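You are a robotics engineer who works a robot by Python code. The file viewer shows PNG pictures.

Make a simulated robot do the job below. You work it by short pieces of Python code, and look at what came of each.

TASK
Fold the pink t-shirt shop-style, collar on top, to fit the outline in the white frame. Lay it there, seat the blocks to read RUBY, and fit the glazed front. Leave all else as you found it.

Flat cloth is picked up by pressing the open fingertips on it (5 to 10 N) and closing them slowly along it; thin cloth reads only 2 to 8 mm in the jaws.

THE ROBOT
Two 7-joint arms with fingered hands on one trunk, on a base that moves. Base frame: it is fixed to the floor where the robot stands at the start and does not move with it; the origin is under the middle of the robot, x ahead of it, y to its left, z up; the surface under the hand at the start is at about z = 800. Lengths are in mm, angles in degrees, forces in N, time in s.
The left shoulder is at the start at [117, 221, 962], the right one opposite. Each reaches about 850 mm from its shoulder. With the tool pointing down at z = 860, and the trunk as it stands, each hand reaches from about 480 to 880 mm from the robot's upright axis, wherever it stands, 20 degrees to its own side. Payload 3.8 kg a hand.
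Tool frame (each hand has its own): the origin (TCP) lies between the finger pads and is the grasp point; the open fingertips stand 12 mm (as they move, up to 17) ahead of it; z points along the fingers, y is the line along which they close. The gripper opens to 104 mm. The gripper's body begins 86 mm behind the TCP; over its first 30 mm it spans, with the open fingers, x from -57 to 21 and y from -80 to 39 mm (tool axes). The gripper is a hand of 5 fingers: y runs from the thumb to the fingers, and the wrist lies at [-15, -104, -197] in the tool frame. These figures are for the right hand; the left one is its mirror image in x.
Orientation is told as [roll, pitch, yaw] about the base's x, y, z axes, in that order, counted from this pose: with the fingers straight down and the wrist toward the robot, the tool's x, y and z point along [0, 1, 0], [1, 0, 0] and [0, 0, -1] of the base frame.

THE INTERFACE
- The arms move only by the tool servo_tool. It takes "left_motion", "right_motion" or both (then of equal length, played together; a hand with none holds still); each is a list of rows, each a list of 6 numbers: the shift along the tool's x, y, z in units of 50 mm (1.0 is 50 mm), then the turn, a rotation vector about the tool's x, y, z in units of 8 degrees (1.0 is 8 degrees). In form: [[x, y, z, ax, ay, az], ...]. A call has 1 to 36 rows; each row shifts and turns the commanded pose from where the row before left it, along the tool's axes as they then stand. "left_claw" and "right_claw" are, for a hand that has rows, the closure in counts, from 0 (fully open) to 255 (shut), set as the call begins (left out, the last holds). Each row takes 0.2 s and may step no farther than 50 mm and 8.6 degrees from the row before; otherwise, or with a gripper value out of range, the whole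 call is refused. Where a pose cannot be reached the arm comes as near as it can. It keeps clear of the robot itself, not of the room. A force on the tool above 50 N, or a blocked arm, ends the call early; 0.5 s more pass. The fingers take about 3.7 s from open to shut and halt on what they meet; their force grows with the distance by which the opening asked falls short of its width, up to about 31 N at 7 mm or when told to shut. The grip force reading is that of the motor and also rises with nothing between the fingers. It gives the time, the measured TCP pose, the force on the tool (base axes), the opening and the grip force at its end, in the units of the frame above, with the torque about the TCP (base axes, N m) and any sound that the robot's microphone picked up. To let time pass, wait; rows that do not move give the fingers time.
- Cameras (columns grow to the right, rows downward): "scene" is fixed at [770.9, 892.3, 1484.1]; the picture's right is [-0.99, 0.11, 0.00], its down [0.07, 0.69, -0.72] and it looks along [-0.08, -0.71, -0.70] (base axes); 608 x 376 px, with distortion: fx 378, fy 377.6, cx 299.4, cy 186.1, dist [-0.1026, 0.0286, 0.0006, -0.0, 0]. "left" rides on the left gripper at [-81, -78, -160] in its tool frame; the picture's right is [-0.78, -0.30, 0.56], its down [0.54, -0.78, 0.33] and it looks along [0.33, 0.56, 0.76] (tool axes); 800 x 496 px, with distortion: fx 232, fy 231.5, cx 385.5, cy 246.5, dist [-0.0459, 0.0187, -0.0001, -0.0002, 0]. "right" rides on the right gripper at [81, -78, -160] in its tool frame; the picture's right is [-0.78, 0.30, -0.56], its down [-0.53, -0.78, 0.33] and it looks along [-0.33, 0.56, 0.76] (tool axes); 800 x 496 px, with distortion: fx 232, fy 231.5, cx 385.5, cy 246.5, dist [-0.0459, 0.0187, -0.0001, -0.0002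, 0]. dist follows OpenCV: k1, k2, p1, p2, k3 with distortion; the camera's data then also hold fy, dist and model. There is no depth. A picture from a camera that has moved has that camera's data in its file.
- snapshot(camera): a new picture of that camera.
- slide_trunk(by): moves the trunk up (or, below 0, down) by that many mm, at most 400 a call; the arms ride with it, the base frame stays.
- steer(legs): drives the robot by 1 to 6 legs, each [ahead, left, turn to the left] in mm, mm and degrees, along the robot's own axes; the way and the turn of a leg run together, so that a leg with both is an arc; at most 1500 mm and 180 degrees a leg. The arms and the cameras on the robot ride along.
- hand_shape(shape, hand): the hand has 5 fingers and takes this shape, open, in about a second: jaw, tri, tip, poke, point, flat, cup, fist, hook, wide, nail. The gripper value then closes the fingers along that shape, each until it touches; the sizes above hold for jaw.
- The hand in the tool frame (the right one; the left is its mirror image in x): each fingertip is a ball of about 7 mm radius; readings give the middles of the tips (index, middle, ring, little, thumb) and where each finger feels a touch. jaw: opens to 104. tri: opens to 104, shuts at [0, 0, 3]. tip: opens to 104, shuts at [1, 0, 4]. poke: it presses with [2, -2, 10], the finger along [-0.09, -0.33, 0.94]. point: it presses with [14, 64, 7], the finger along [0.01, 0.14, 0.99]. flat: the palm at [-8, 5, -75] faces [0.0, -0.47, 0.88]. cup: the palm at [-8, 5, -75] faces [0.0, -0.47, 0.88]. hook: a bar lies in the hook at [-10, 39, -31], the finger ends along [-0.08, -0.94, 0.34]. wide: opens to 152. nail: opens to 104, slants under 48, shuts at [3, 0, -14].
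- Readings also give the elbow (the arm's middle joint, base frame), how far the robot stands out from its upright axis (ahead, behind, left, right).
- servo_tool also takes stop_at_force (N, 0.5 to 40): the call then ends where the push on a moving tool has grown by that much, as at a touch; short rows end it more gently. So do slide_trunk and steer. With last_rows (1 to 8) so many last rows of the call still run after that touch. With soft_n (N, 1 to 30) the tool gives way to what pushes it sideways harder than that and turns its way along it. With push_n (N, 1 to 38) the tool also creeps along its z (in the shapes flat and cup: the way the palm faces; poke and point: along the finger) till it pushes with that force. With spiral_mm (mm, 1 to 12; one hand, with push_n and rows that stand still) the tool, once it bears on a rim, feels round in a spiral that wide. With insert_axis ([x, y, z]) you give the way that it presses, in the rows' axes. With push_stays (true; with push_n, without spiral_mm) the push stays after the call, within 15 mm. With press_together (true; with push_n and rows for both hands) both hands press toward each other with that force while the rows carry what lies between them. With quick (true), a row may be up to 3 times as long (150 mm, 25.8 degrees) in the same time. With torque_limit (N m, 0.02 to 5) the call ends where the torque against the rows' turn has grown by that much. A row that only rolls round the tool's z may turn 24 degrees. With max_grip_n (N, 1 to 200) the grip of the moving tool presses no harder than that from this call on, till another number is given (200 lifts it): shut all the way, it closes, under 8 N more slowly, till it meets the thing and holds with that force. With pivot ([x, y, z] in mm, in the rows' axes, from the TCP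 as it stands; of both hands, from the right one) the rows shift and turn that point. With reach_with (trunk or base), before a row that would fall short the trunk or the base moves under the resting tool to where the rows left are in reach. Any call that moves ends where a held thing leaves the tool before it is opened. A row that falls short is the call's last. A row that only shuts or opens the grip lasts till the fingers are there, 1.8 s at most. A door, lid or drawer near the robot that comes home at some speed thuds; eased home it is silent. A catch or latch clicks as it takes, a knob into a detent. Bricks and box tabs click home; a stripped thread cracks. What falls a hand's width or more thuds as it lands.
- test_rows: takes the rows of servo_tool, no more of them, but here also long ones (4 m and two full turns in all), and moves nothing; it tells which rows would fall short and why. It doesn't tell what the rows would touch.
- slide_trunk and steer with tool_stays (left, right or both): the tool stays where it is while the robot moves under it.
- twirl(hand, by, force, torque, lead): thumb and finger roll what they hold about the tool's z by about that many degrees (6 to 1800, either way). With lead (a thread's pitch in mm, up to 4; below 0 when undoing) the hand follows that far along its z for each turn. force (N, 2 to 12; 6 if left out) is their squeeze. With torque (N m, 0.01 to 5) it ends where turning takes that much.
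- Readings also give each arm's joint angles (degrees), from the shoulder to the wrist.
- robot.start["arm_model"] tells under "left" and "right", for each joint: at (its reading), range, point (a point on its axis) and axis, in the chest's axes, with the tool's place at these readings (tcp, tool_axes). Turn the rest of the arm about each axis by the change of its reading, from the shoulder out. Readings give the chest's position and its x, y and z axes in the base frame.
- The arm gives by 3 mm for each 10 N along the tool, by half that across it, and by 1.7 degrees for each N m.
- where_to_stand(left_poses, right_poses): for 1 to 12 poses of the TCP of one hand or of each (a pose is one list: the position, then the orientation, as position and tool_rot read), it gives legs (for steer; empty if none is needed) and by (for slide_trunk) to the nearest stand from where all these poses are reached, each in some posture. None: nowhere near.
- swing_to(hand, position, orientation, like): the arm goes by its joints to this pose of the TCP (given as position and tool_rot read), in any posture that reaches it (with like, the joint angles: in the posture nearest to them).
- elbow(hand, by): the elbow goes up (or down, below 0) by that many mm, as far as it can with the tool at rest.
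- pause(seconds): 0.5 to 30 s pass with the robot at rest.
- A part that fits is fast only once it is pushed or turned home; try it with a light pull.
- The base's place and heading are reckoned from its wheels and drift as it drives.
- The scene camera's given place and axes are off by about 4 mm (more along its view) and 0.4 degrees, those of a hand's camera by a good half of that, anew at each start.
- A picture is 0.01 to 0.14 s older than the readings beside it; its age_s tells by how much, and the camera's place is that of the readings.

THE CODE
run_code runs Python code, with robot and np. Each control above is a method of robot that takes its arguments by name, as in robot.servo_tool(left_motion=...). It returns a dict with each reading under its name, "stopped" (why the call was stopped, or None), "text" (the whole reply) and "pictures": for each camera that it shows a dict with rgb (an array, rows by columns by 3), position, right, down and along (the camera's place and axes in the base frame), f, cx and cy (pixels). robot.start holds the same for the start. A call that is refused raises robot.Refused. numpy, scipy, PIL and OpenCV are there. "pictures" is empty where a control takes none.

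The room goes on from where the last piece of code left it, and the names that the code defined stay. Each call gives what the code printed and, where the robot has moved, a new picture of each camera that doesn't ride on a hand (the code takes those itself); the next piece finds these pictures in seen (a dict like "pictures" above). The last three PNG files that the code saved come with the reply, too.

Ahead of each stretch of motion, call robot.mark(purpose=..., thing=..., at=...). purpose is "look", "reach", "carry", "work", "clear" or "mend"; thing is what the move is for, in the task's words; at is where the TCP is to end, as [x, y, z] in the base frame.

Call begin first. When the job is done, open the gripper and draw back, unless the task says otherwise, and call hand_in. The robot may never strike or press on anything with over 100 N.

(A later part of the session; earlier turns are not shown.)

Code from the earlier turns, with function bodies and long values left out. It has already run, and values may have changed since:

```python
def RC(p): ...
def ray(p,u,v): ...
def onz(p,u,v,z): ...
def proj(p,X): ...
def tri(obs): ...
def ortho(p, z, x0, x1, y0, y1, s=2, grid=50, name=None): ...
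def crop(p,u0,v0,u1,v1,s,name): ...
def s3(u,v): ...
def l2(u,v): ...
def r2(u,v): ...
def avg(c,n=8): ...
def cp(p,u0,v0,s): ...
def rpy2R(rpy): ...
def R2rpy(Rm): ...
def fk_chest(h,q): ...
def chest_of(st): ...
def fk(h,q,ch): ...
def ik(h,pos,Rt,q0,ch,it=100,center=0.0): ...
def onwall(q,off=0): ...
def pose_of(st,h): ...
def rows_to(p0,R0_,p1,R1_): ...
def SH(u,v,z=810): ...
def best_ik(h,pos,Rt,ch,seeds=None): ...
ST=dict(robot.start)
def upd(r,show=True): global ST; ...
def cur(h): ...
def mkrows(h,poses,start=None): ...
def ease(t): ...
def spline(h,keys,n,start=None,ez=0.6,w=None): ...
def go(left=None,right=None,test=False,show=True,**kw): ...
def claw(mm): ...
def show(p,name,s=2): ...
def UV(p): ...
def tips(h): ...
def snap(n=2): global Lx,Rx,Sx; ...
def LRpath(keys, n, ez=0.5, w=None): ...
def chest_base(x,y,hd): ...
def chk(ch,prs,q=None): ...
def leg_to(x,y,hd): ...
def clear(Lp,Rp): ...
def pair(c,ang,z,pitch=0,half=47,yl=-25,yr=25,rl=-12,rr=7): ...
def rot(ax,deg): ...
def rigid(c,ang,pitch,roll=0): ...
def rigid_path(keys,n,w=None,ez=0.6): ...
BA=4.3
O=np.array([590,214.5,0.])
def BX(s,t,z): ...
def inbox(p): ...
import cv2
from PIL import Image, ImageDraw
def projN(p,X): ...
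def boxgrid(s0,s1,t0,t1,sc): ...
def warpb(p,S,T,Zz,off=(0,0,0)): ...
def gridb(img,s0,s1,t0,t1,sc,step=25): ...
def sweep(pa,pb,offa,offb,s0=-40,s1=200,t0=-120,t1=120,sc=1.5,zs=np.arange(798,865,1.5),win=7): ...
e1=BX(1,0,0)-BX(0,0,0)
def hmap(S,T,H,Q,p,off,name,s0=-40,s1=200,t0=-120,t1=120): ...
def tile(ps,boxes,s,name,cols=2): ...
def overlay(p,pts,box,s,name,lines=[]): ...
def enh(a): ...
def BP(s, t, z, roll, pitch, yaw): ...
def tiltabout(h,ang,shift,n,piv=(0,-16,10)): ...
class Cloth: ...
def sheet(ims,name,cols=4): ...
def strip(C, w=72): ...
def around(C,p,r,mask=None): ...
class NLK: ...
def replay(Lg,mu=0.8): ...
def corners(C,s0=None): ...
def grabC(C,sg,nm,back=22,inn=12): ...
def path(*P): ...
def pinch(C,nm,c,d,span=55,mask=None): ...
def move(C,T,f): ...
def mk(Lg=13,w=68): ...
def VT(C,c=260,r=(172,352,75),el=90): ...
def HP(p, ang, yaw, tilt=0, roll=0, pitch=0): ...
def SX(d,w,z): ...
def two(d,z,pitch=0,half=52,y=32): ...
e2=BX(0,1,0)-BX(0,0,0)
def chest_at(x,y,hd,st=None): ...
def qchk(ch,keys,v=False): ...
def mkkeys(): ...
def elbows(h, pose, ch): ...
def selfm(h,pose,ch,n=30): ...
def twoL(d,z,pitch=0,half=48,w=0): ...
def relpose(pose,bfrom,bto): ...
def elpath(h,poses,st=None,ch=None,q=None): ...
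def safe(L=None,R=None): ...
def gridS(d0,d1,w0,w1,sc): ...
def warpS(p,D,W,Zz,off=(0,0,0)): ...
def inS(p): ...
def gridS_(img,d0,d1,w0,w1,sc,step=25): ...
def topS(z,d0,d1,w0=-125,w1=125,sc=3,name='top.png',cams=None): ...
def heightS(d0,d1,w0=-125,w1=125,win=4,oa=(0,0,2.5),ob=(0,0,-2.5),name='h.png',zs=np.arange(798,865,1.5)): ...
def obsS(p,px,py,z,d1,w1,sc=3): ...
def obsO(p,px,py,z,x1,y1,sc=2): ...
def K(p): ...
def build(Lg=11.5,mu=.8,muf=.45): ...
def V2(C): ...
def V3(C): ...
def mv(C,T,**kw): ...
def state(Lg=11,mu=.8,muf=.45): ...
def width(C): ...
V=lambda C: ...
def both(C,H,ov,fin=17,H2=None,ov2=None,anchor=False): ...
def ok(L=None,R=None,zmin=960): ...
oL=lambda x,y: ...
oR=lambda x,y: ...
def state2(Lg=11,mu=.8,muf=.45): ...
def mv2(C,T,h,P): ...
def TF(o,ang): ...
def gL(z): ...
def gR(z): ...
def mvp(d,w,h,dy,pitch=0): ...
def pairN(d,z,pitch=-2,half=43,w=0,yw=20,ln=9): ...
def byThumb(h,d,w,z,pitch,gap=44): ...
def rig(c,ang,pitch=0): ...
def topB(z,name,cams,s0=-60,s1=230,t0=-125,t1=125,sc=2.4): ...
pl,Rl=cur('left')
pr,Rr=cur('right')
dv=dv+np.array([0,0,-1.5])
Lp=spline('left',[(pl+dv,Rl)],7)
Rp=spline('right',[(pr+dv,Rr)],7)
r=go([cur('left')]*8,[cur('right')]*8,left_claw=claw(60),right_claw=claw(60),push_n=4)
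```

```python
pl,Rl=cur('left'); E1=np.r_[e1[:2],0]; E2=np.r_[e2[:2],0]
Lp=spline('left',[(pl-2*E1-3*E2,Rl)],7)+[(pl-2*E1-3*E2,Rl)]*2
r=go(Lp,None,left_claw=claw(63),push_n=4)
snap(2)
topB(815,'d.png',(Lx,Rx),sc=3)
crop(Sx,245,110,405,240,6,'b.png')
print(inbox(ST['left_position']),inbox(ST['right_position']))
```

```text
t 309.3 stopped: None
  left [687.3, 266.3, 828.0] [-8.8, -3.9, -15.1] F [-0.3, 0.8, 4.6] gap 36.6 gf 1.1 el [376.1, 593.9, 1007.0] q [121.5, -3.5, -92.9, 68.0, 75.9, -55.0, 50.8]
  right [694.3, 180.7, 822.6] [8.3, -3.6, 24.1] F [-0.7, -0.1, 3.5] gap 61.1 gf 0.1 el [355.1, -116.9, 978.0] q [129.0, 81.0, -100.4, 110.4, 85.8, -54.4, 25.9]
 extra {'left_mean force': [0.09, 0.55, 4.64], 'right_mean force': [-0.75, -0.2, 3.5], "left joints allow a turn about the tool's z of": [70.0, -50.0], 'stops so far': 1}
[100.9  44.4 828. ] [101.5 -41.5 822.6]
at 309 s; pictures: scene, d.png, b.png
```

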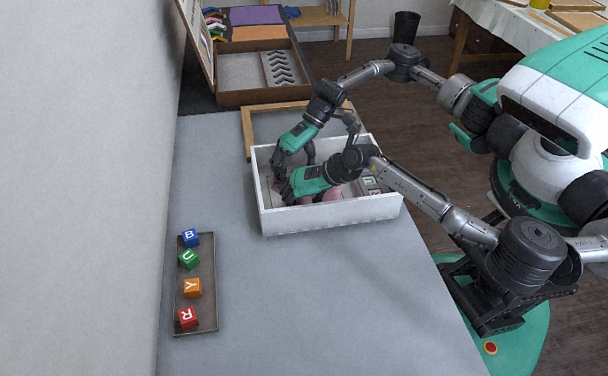

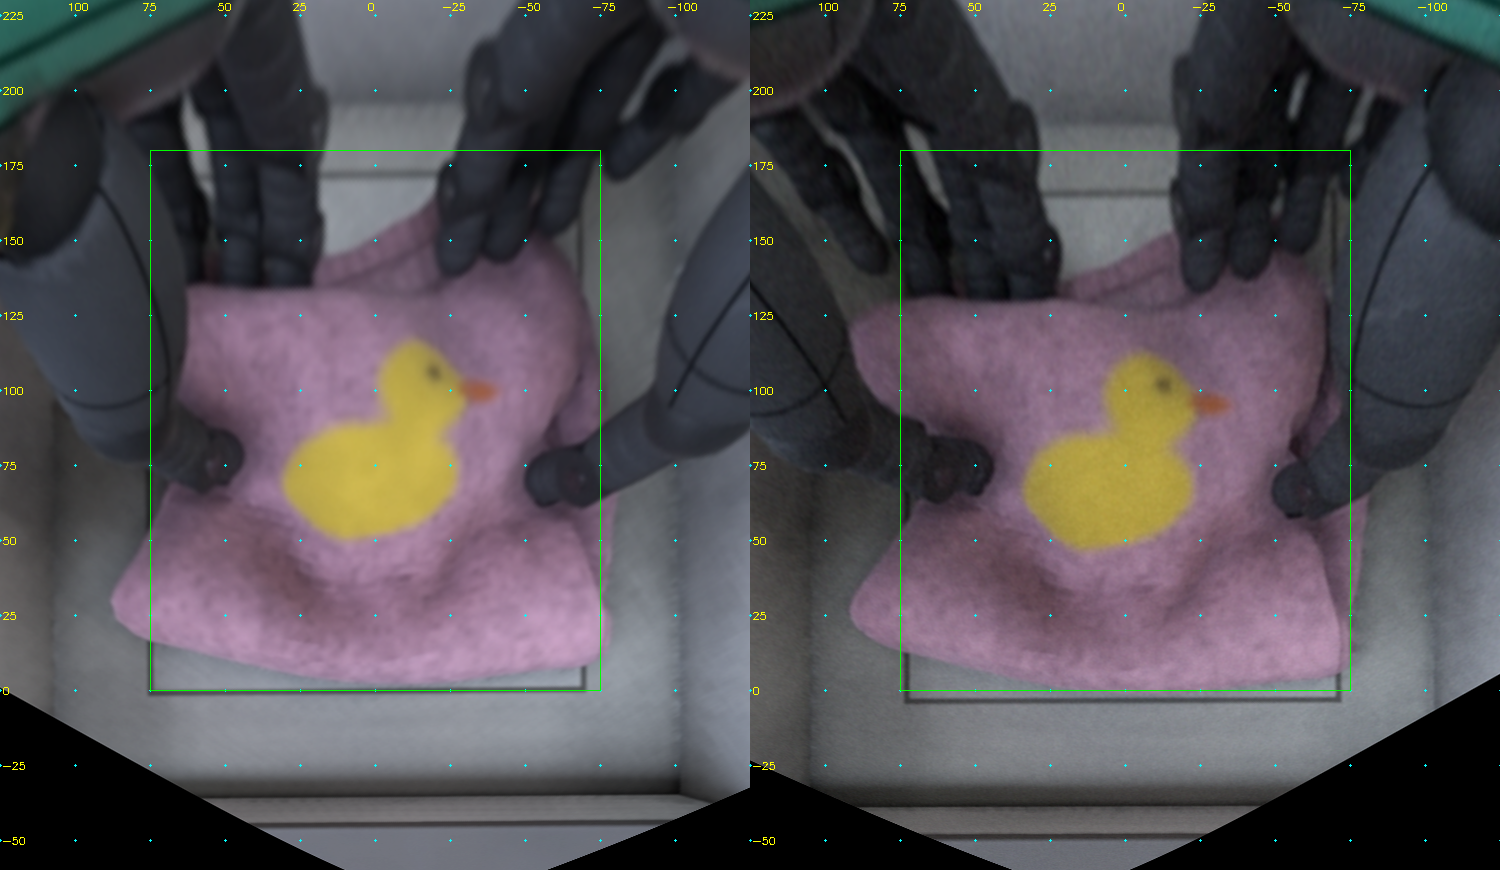

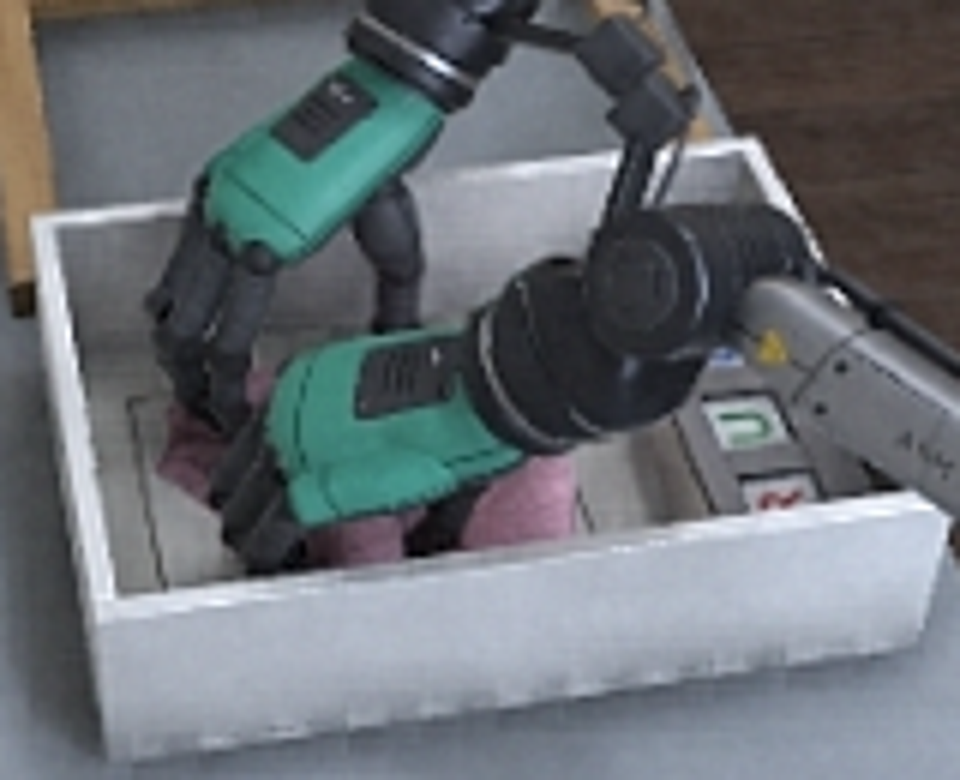

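```python
pl,Rl=cur('left'); ft=pl+Rl@np.array([3,24,8])
def aboutTip(ds,dt,pit):
    Q=rot([0,0,1],BA)@rot([0,1,0],pit)@rot([0,0,1],-BA)
    return (ft+ds*E1+dt*E2+Q@(pl-ft),Q@Rl)
Lp=spline('left',[aboutTip(2,1,11),aboutTip(25,8,14)],8,w=[1,1.4])
safe(Lp,[cur('right')]*8)
r=go(Lp,None,left_claw=claw(37),push_n=3.5)
snap(2)
topB(815,'d.png',(Lx,Rx),sc=3)
crop(Sx,245,110,405,240,6,'b.png')
print(inbox(ST['left_position']),inbox(ST['right_position']))
```

```text
left err 0.0 lowest elbow [ 375.  514. 1000.] max y 589.0 end [ 375.  514. 1000.] q end [120. -19. -89.  31.  96. -66.  24.] max q4 65.0
right err 0.0 lowest elbow [ 354. -117.  978.] max y -117.0 end [ 354. -117.  978.] q end [ 129.   81. -100.  110.   86.  -54.   26.] max q4 110.0
hands 41
t 311.4 stopped: None
  left [711.3, 272.9, 827.1] [-13.3, 8.7, -15.7] F [-2.5, -1.0, 6.8] gap 36.6 gf 0.0 el [377.0, 520.8, 992.0] q [118.0, -17.9, -84.8, 34.1, 90.4, -65.7, 26.3]
  right [694.4, 180.5, 822.7] [8.3, -3.7, 24.1] F [-0.8, 0.3, 3.3] gap 60.4 gf 0.1 el [354.9, -115.8, 979.0] q [128.9, 80.9, -100.4, 110.2, 85.8, -54.3, 25.9]
 extra {"left joints allow a turn about the tool's z of": [20.0, -10.0], 'stops so far': 1}
[125.3  49.1 827.1] [101.6 -41.7 822.7]
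at 312 s; pictures: scene, d.png, b.png
```

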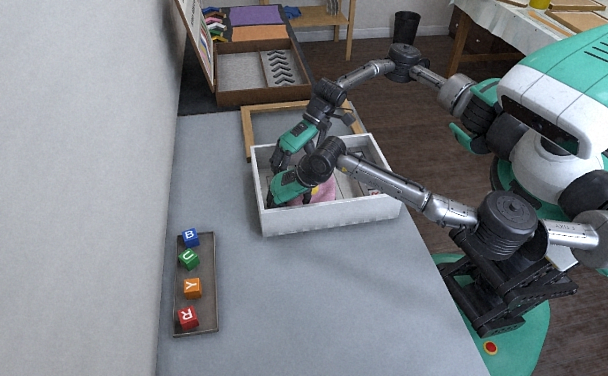

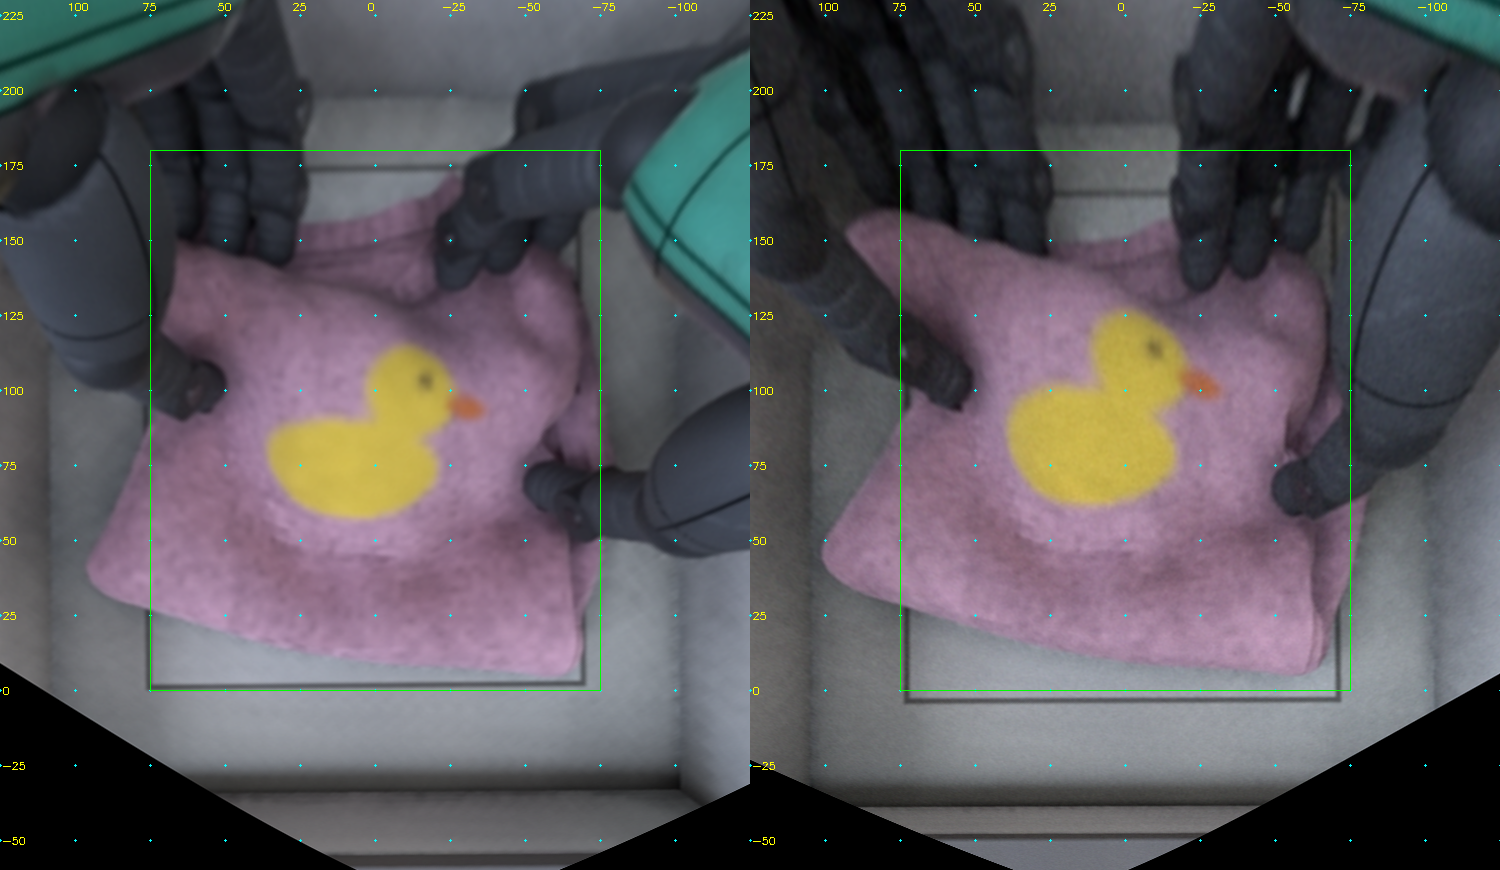

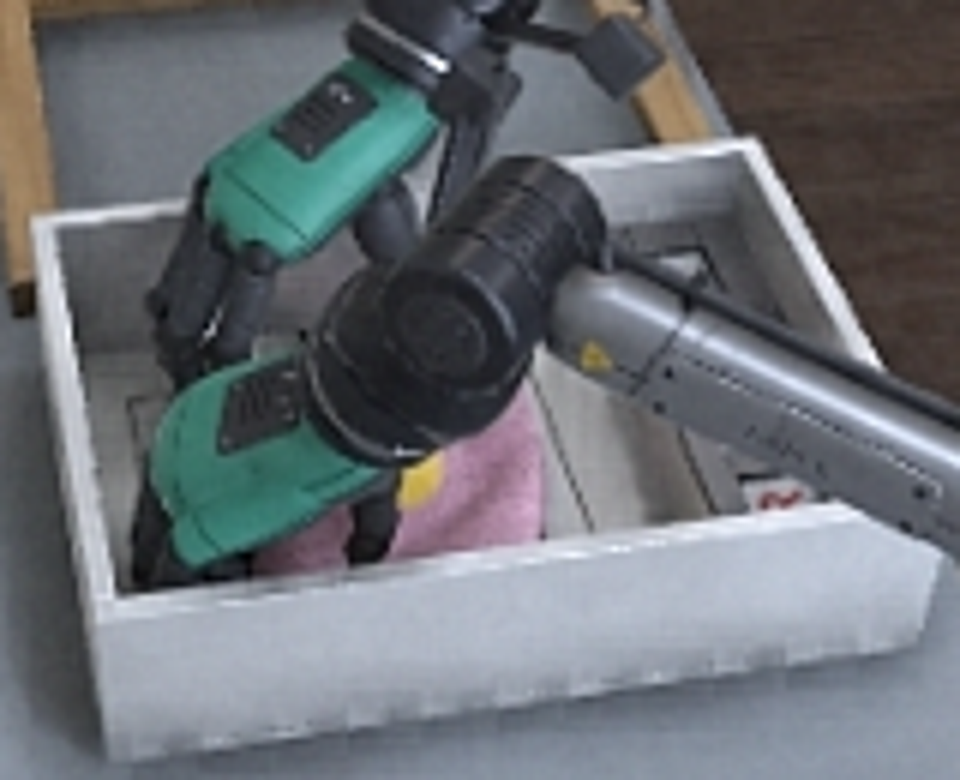

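```python
pl,Rl=cur('left'); ft=pl+Rl@np.array([3,24,8])
def aboutTip(ds,dt,pit,dz=0):
    Q=rot([0,0,1],BA)@rot([0,1,0],pit)@rot([0,0,1],-BA)
    return (ft+ds*E1+dt*E2+np.array([0,0,dz])+Q@(pl-ft),Q@Rl)
Lp=spline('left',[aboutTip(-1,0,-5,1.5),aboutTip(-14,-5,-9,1.5)],8,w=[1,2],ez=0.2); Lp+=[Lp[-1]]
safe(Lp,[cur('right')]*9)
r=go(Lp,None,left_claw=claw(66),push_n=2)
snap(2)
topB(815,'d.png',(Lx,Rx),sc=3)
print(inbox(ST['left_position']),inbox(ST['right_position']))
```

```text
left err 0.0 lowest elbow [380. 569. 949.] max y 569.0 end [380. 569. 949.] q end [108.  -9. -72.  59.  63. -68.  39.] max q4 59.0
right err 0.0 lowest elbow [ 354. -117.  979.] max y -117.0 end [ 354. -117.  979.] q end [ 129.   81. -100.  110.   86.  -54.   26.] max q4 110.0
hands 46
t 314.3 stopped: None
  left [697.8, 268.7, 826.6] [-10.2, 0.5, -15.1] F [1.0, 0.0, 2.1] gap 36.3 gf 1.1 el [378.9, 576.1, 997.0] q [119.1, -7.2, -89.4, 58.4, 80.6, -58.6, 42.4]
  right [695.0, 180.6, 822.6] [8.3, -3.6, 24.1] F [-1.1, 0.7, 3.6] gap 61.1 gf 0.1 el [354.9, -115.8, 979.0] q [129.0, 80.9, -100.3, 110.3, 85.8, -54.4, 26.0]
 extra {"left joints allow a turn about the tool's z of": [50.0, -40.0], 'stops so far': 1}
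[111.6  46.  826.6] [102.2 -41.7 822.6]
at 315 s; pictures: scene, d.png
```

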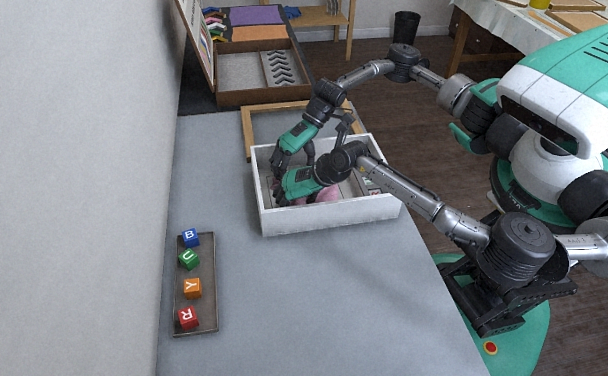

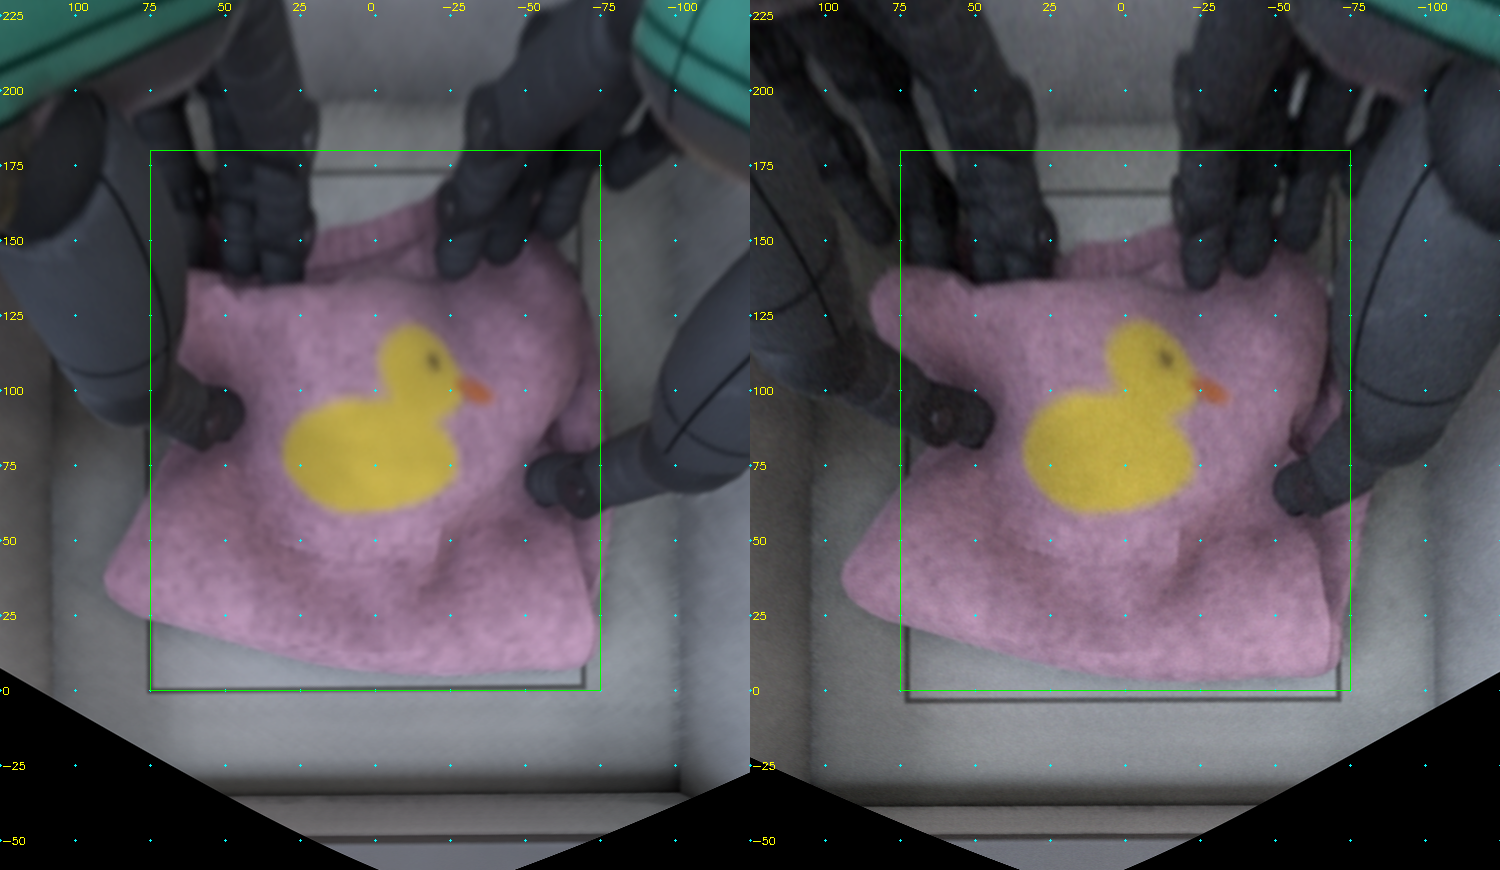

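```python
AA=BA
def pairB(s,z,pitch=-2,half=46,t=2,yw=20,ln=8): return (HP(BX(s,t+half,z+2.5),BA,-yw,0,-ln,pitch),HP(BX(s,t-half,z-2.5),BA,yw,0,ln,pitch))
hv=pairB(112,905,half=48,t=1)
Lp=spline('left',[(cur('left')[0]+[0,0,35],cur('left')[1]),hv[0]],7); Rp=spline('right',[(cur('right')[0]+[0,0,35],cur('right')[1]),hv[1]],7)
safe(Lp,Rp)
robot.mark(purpose='clear',thing='pink t-shirt',at=list(map(float,BX(112,1,905))))
r=go(Lp,Rp,left_claw=claw(60))
snap(3)
topB(805.5,'d.png',(Lx,Rx),sc=3)
crop(Sx,245,110,405,240,6,'b.png')
print(inbox(Lx['position']),inbox(Rx['position']))
```

```text
left err 0.0 lowest elbow [ 379.  575. 1000.] max y 578.0 end [ 372.  578. 1035.] q end [127.  -6. -86.  60.  80. -62.  42.] max q4 60.0
right err 0.0 lowest elbow [ 355. -116.  980.] max y -108.0 end [ 366. -108.  996.] q end [135.  77. -95. 105.  90. -64.  23.] max q4 110.0
hands 42
t 316.8 stopped: None
  left [698.3, 271.1, 906.3] [-6.8, -4.3, -15.5] F [0.0, -0.2, -0.4] gap 60.1 gf 0.0 el [373.0, 577.1, 1032.0] q [125.8, -6.7, -84.9, 59.7, 79.1, -63.1, 42.0]
  right [705.5, 175.8, 902.1] [7.0, -5.0, 24.3] F [-1.2, 0.1, 0.8] gap 61.1 gf 0.0 el [365.9, -109.0, 993.0] q [133.3, 77.7, -93.0, 105.3, 90.2, -64.0, 23.1]
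 extra {"left joints allow a turn about the tool's z of": [50.0, -40.0], "right joints allow a turn about the tool's z of": [150.0, -120.0], 'stops so far': 1}
[   6.4   22.4 1068.3] [   4.7  -21.  1063. ]
at 317 s; pictures: scene, d.png, b.png
```

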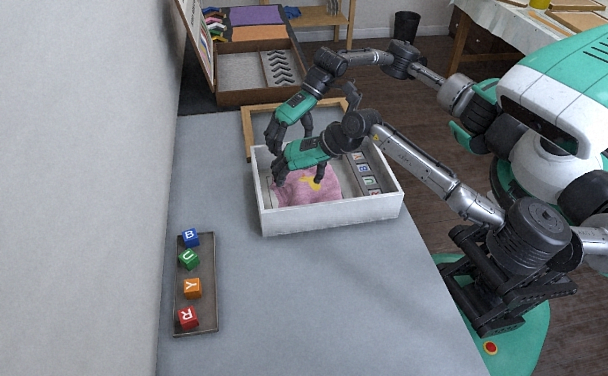

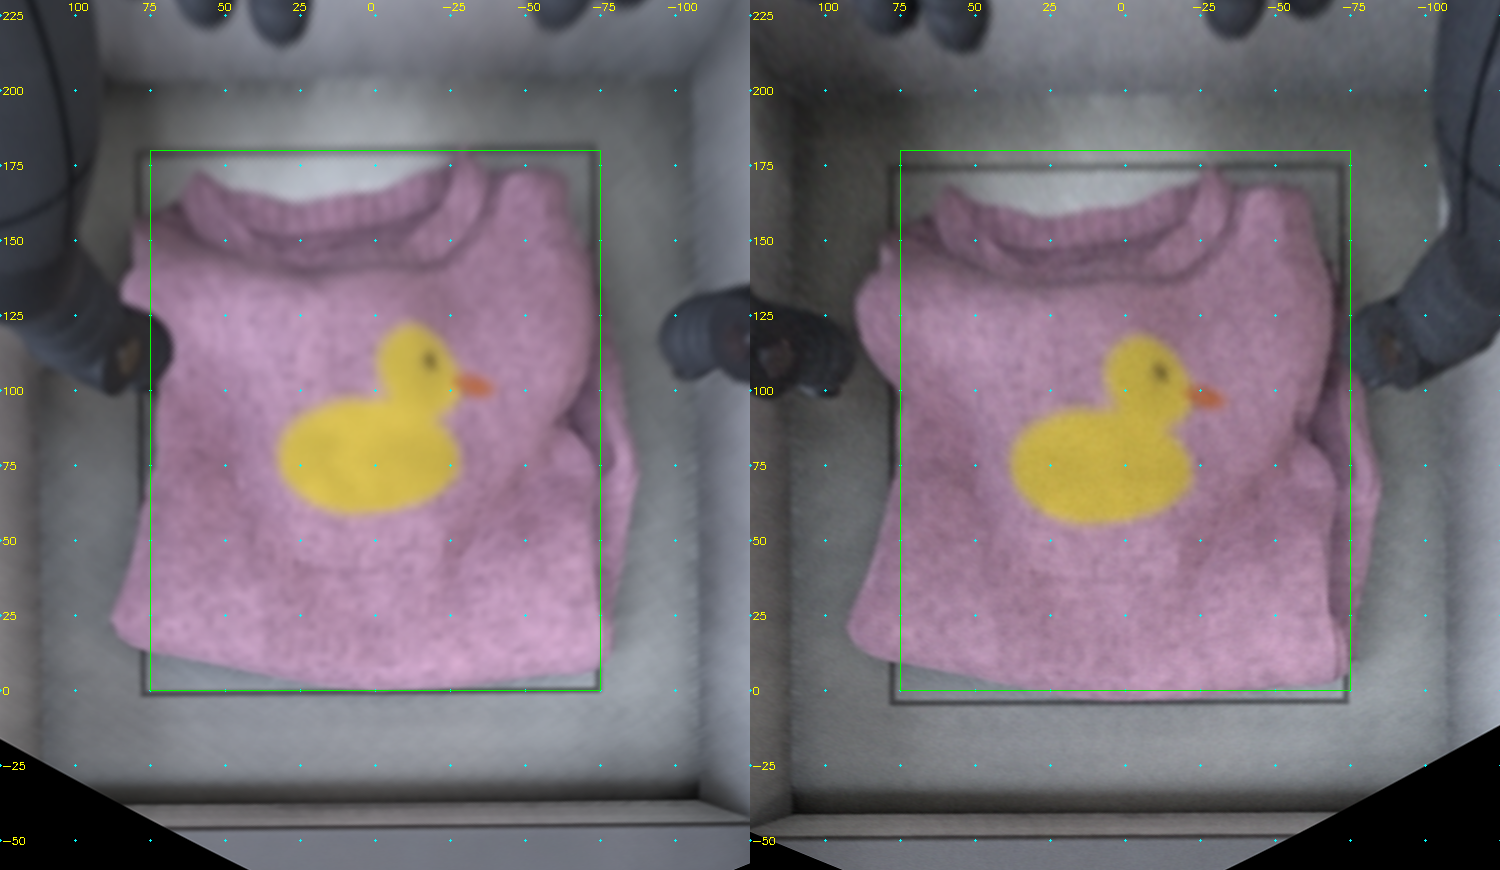

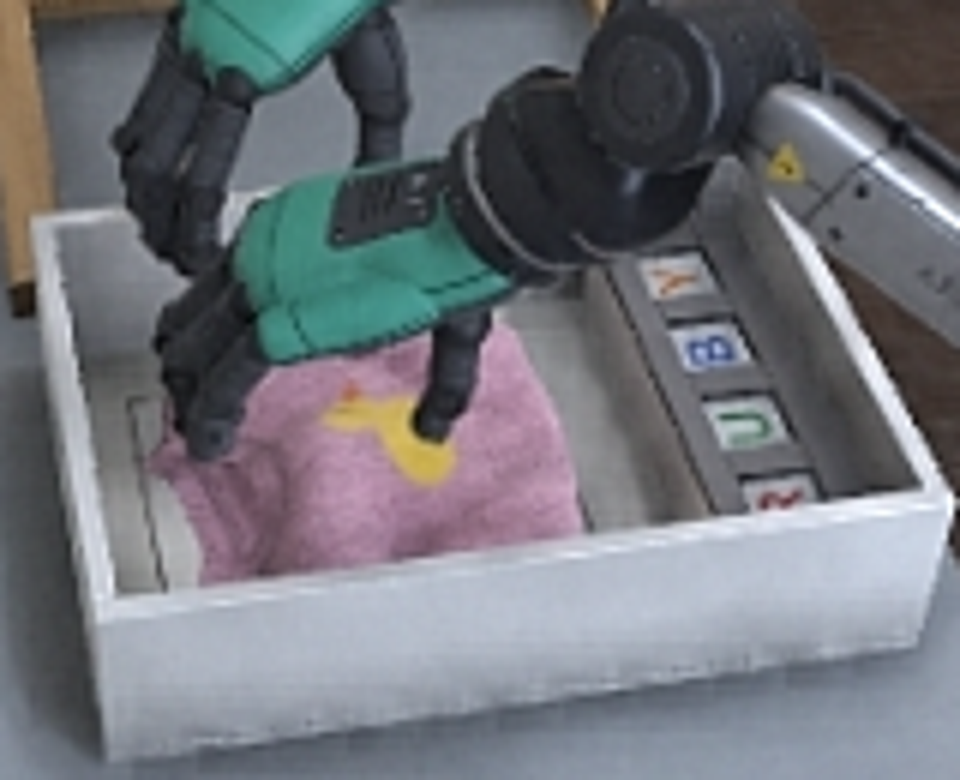

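```python
import scipy.ndimage as ndi
def stereoB(pa,pb,oa=(0,0,0),ob=(0,0,0),s0=-20,s1=200,t0=-105,t1=105,sc=1.5,zs=np.arange(795,870,1.5),win=5):
    S,T=np.meshgrid(np.arange(s1,s0,-1/sc),np.arange(t1,t0,-1/sc),indexing='ij'); a=np.radians(BA)
    def W(p,z,off):
        X=np.c_[(O[0]+S*np.cos(a)-T*np.sin(a)).ravel(),(O[1]+S*np.sin(a)+T*np.cos(a)).ravel(),np.full(S.size,z)]+np.array(off)
        uv=proj(p,X).astype(np.float32)
        return cv2.remap(np.asarray(p['rgb']).astype(np.float32),uv[:,0].reshape(S.shape),uv[:,1].reshape(S.shape),cv2.INTER_CUBIC)
    C=[];ims=[]
    for z in zs:
        A=W(pa,z,oa);B=W(pb,z,ob); ims.append(A)
        A=ndi.gaussian_filter(A.mean(2),1.0);B=ndi.gaussian_filter(B.mean(2),1.0)
        A=A-ndi.gaussian_filter(A,6);B=B-ndi.gaussian_filter(B,6)
        g=lambda x:ndi.gaussian_filter(x,win*sc)
        C.append(g(A*B)/np.sqrt(g(A*A)*g(B*B)+1e-3))
    C=np.array(C); i=ndi.median_filter(C.argmax(0),7); H=zs[i]
    im=np.take_along_axis(np.array(ims),i[None,:,:,None],0)[0]
    return S,T,H,C.max(0),im
def obsB(p,px,py,z,s1=230,t1=125,sc=3):
    u,v=projN(p,BX(s1-py/sc,t1-px/sc,z)); return (p,float(u),float(v))
for nm,a,b in (('out FL',(139,153),(892,168)),('out FR',(599,150),(1343,167)),('out NL',(142,694),(892,702)),('out NR',(597,690),(1346,702)),('eye',(430,360),(1161,373)),('beak',(493,389),(1224,400)),('tail',(277,455),(1011,467)),('duckbot',(362,514),(1095,525)),('hingeL',(111,620),(847,627)),('tipL',(198,171),(948,186)),('tipR',(465,155),(1210,168)),('bulgeR',(637,478),(1381,484))):
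    X,res=tri([obsB(Lx,a[0],a[1],805.5),obsB(Rx,b[0]-750,b[1],805.5)]); print(nm,inbox(X),res)
```

```text
out FL [178.   79.  803.2] [2.1, 2.1]
out FR [172.1 -71.4 813.1] [2.3, 2.3]
out NL [ -2.7  77.6 805.6] [1.3, 1.3]
out NR [ -1.9 -72.8 809.1] [2.0, 2.0]
eye [ 94.9 -13.2 838.5] [2.0, 2.0]
beak [ 86.8 -31.5 838.2] [1.7, 1.7]
tail [ 68.5  31.5 834.4] [1.9, 1.9]
duckbot [ 50.8   6.4 835.7] [1.7, 1.7]
hingeL [ 20.6  81.9 830. ] [1.1, 1.1]
tipL [168.9  58.5 808.1] [2.1, 2.1]
tipR [171.  -28.2 813.4] [1.8, 1.8]
bulgeR [ 67.1 -82.8 816.1] [1.0, 1.0]
at 317 s; pictures: none, as the robot has not moved
```

```python
S_,T_,H_,Q_,im_=stereoB(Lx,Rx,oa=1.8*E1,ob=-1.8*E1)
col=cv2.applyColorMap(np.clip((H_-805)*5,0,255).astype(np.uint8),cv2.COLORMAP_TURBO)[:,:,::-1].copy(); col[Q_<0.4]=0
out=np.hstack([col,np.clip(im_,0,255).astype(np.uint8)]); out=cv2.resize(out,None,fx=2.5,fy=2.5,interpolation=cv2.INTER_NEAREST)
for k in (0,1):
    P=lambda s,t:(int((105-t)*3.75+k*out.shape[1]/2),int((200-s)*3.75)); cv2.rectangle(out,P(177,77.5),P(-2.3,-73),(0,255,0),1)
Image.fromarray(out).save('h.png')
print('t',list(range(70,-71,-20)))
for s in range(170,0,-15):
    print(s,[int(H_[int((200-s)*1.5),int((105-t)*1.5)]-806) for t in range(70,-71,-20)])
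```

```text
t [70, 50, 30, 10, -10, -30, -50, -70]
170 [-6, -3, -5, -9, -8, 1, 40, 2]
155 [0, 7, 14, -11, 0, 10, 13, 2]
140 [10, 10, 38, 1, 8, 10, 22, 5]
125 [22, 26, 20, 20, 19, 17, 22, 14]
110 [38, 32, 37, 37, 32, 26, 25, 19]
95 [11, 26, 37, 40, 34, 31, 28, 20]
80 [8, 17, 32, 35, 35, 32, 23, 19]
65 [11, 19, 26, 2, 32, 29, 22, 17]
50 [19, 22, 25, 25, 26, 23, 23, 19]
35 [25, 28, 25, 20, 23, 23, 29, 25]
20 [28, 29, 28, 22, 23, 26, 31, 28]
5 [1, 11, 23, 22, 22, 26, 26, 4]
at 317 s; pictures: h.png
```

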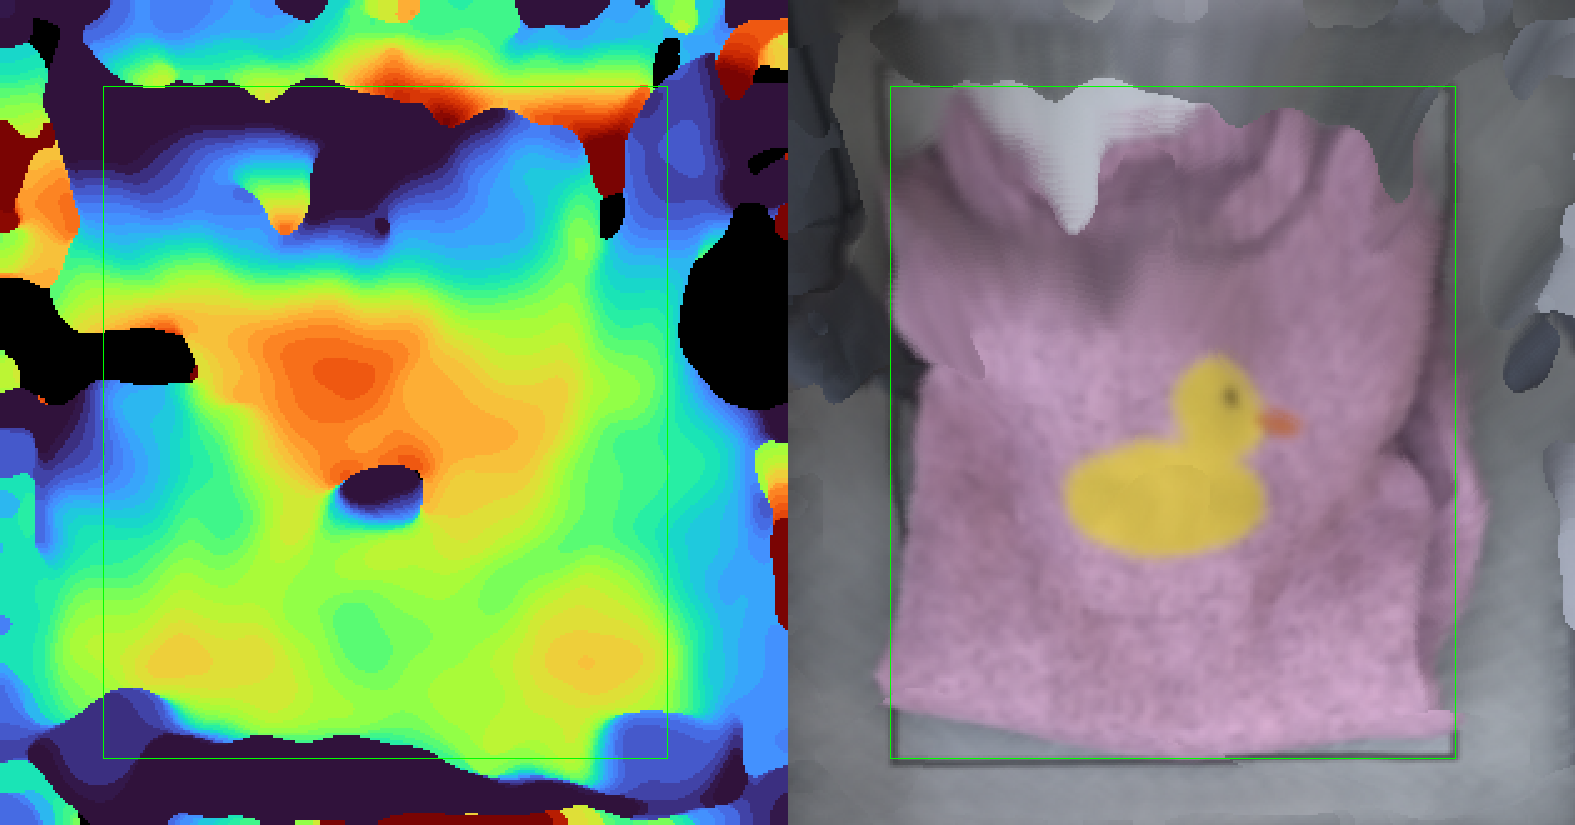

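```python
def padL(z): return HP(BX(92,47,z),BA,-14,0,-5,3)
def thumbR(t,z,s=66):
    R=HP([0,0,0],BA,40,-9,0,0)[1]
    return (BX(s,t,z)-R@np.array([0,-37,2.5]),R)
Lp=spline('left',[padL(870),padL(832)],8); Rp=spline('right',[thumbR(-73,862),thumbR(-74,818)],8)
safe(Lp,Rp); print(clear(Lp,Rp))
p,R=Rp[-1]; print(inbox(p),[inbox(p+R@np.array(t)) for t in ([0,-49,-45],[6,37,4],[-11,37,4],[-43,40,-12],[-58,20,-76])])
p,R=Lp[-1]; print([inbox(p+R@np.array(t)) for t in ([0,-17,2],[-6,17,4],[11,17,4],[28,17,0],[50,15,-12],[58,20,-60])])
```

```text
left err 0.0 lowest elbow [ 377.  572. 1010.] max y 576.0 end [ 377.  572. 1010.] q end [122.  -8. -91.  63.  76. -65.  53.] max q4 63.0
right err 0.0 lowest elbow [ 337. -127.  972.] max y -111.0 end [ 337. -127.  972.] q end [127.  85. -99. 111.  96. -50.  -4.] max q4 111.0
hands 43
[43, 45, 49, 56, 61, 61, 59, 59]
[ 93.7 -50.8 826.3] [array([ 51.2, -86.4, 863. ]), array([118.3, -22.3, 828.1]), array([129.2, -35.3, 828.1]), array([150.2, -59.5, 844.4]), array([137. , -90.1, 904.5])]
[array([ 75.4,  50.9, 830.5]), array([106.9,  36.8, 828.1]), array([110.9,  53.2, 826.4]), array([115.1,  70. , 828.8]), array([119. ,  92.8, 838.6]), array([128.3, 103.5, 885.5])]
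at 317 s; pictures: none, as the robot has not moved
```

```python
def padL(z): return HP(BX(90,43,z),BA,-14,0,-5,3)
Lp=spline('left',[padL(870),padL(832)],8)
robot.mark(purpose='work',thing='pink t-shirt (pat flat and tuck the edge in)',at=list(map(float,Rp[-1][0])))
r=go(Lp,Rp,left_claw=claw(22))
pl,Rl=cur('left'); pr,Rr=cur('right')
R2=[(pr,Rr)]*3+spline('right',[(pr+10*E2,Rr)],4)
r=go([(pl,Rl)]*7,R2,push_n=3)
snap(2)
topB(815,'d.png',(Lx,Rx),sc=3)
```

```text
t 318.9 stopped: None
  left [677.5, 264.3, 831.8] [-5.8, 1.4, -9.9] F [-0.1, -0.2, 1.3] gap 22.4 gf 0.0 el [377.2, 571.0, 1010.9] q [122.6, -8.1, -91.1, 63.5, 76.4, -64.5, 53.1]
  right [687.3, 171.6, 825.9] [0.2, -9.0, 44.1] F [-1.2, 0.1, 1.2] gap 61.1 gf 0.3 el [337.0, -126.1, 969.9] q [123.7, 85.1, -94.7, 110.7, 96.1, -49.9, -3.6]
 extra {"left joints allow a turn about the tool's z of": [70.0, -30.0], "right joints allow a turn about the tool's z of": [100.0, -160.0], 'stops so far': 1}
t 320.9 stopped: None
  left [676.9, 264.0, 830.2] [-5.8, 1.3, -9.8] F [-0.3, 0.6, 3.1] gap 21.4 gf 0.0 el [378.0, 571.0, 1010.9] q [122.5, -8.1, -91.2, 63.6, 76.2, -64.5, 53.4]
  right [685.9, 181.5, 823.1] [0.2, -9.0, 44.0] F [-1.0, -0.5, 1.1] gap 58.7 gf 0.1 el [342.2, -124.1, 970.2] q [123.2, 84.2, -94.6, 111.4, 94.5, -49.4, -1.3]
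 extra {"left joints allow a turn about the tool's z of": [70.0, -30.0], "right joints allow a turn about the tool's z of": [90.0, -160.0], 'stops so far': 1}
at 321 s; pictures: scene, d.png
```

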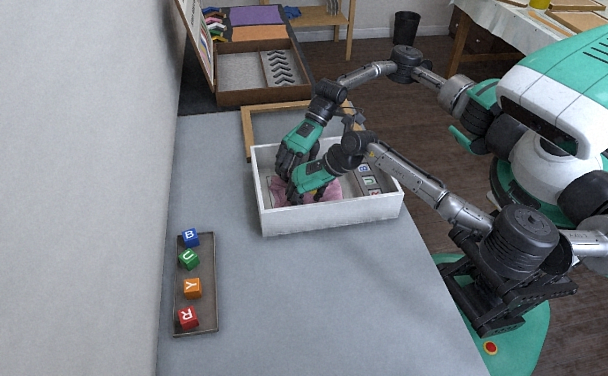

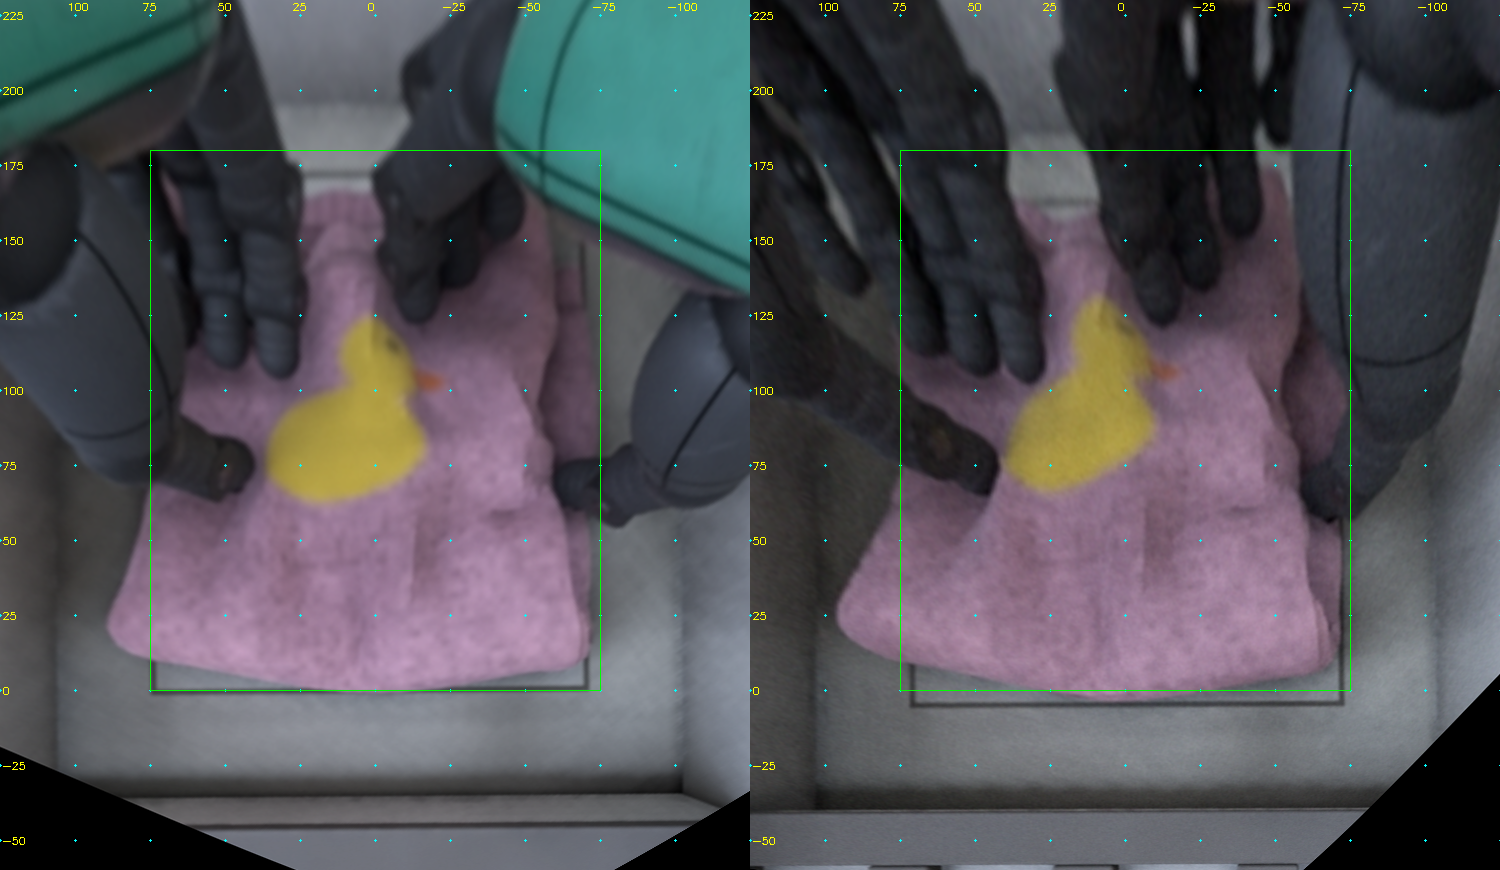

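```python
hv=pairB(95,925,half=50,t=1,pitch=2)
Lp=spline('left',[(cur('left')[0]+[0,0,40],cur('left')[1]),hv[0]],7); Rp=spline('right',[(cur('right')[0]+[0,0,40],cur('right')[1]),hv[1]],7)
safe(Lp,Rp)
robot.mark(purpose='clear',thing='pink t-shirt',at=list(map(float,BX(95,1,925))))
r=go(Lp,Rp,left_claw=claw(46),right_claw=claw(46))
snap(3)
topB(805.5,'d.png',(Lx,Rx),sc=3)
S_,T_,H_,Q_,im_=stereoB(Lx,Rx,oa=1.8*E1,ob=-1.8*E1)
col=cv2.applyColorMap(np.clip((H_-805)*5,0,255).astype(np.uint8),cv2.COLORMAP_TURBO)[:,:,::-1].copy(); col[Q_<0.4]=0
out=np.hstack([col,np.clip(im_,0,255).astype(np.uint8)]); out=cv2.resize(out,None,fx=2.5,fy=2.5,interpolation=cv2.INTER_NEAREST)
for k in (0,1):
    P=lambda s,t:(int((105-t)*3.75+k*out.shape[1]/2),int((200-s)*3.75)); cv2.rectangle(out,P(177,77.5),P(-2.3,-73),(0,255,0),1)
Image.fromarray(out).save('h.png')
for s in range(170,0,-15):
    print(s,[int(H_[int((200-s)*1.5),int((105-t)*1.5)]-806) for t in range(70,-71,-20)])
```

```text
left err 0.0 lowest elbow [ 377.  570. 1015.] max y 576.0 end [ 370.  576. 1043.] q end [128.  -7. -83.  59.  84. -68.  41.] max q4 63.0
right err 0.0 lowest elbow [ 343. -123.  973.] max y -105.0 end [ 370. -105.  996.] q end [132.  76. -87. 104.  94. -72.  23.] max q4 111.0
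hands 40
t 322.8 stopped: None
  left [681.1, 271.5, 927.1] [-8.2, -0.7, -15.3] F [-0.1, -0.1, -0.5] gap 46.9 gf 0.1 el [367.1, 575.0, 1051.9] q [130.0, -6.7, -86.0, 58.7, 87.1, -65.9, 41.1]
  right [688.6, 172.5, 922.0] [7.8, -0.9, 24.2] F [-1.0, 0.3, 0.6] gap 43.6 gf 0.1 el [371.0, -105.0, 995.9] q [131.2, 76.4, -86.4, 103.8, 93.0, -72.3, 23.2]
 extra {"left joints allow a turn about the tool's z of": [50.0, -40.0], "right joints allow a turn about the tool's z of": [140.0, -110.0], 'stops so far': 1}
170 [0, 5, 0, -11, 56, 2, 7, 1]
155 [5, 11, 11, 5, 4, 7, 13, 5]
140 [7, 17, 20, 14, 16, 11, 20, 10]
125 [11, 19, 26, 28, 26, 19, 23, 17]
110 [22, 20, 26, 34, 31, 23, 25, 20]
95 [40, 19, 26, 32, 32, 29, 28, 22]
80 [13, 17, 26, 35, 32, 31, 32, 22]
65 [19, 19, 26, 22, 31, 28, 31, 20]
50 [19, 22, 25, 23, 28, 25, 29, 25]
35 [23, 26, 23, 22, 25, 25, 32, 28]
20 [26, 28, 26, 19, 22, 26, 31, 29]
5 [1, -6, -11, 13, 20, 20, 22, 4]
at 323 s; pictures: scene, d.png, h.png
```

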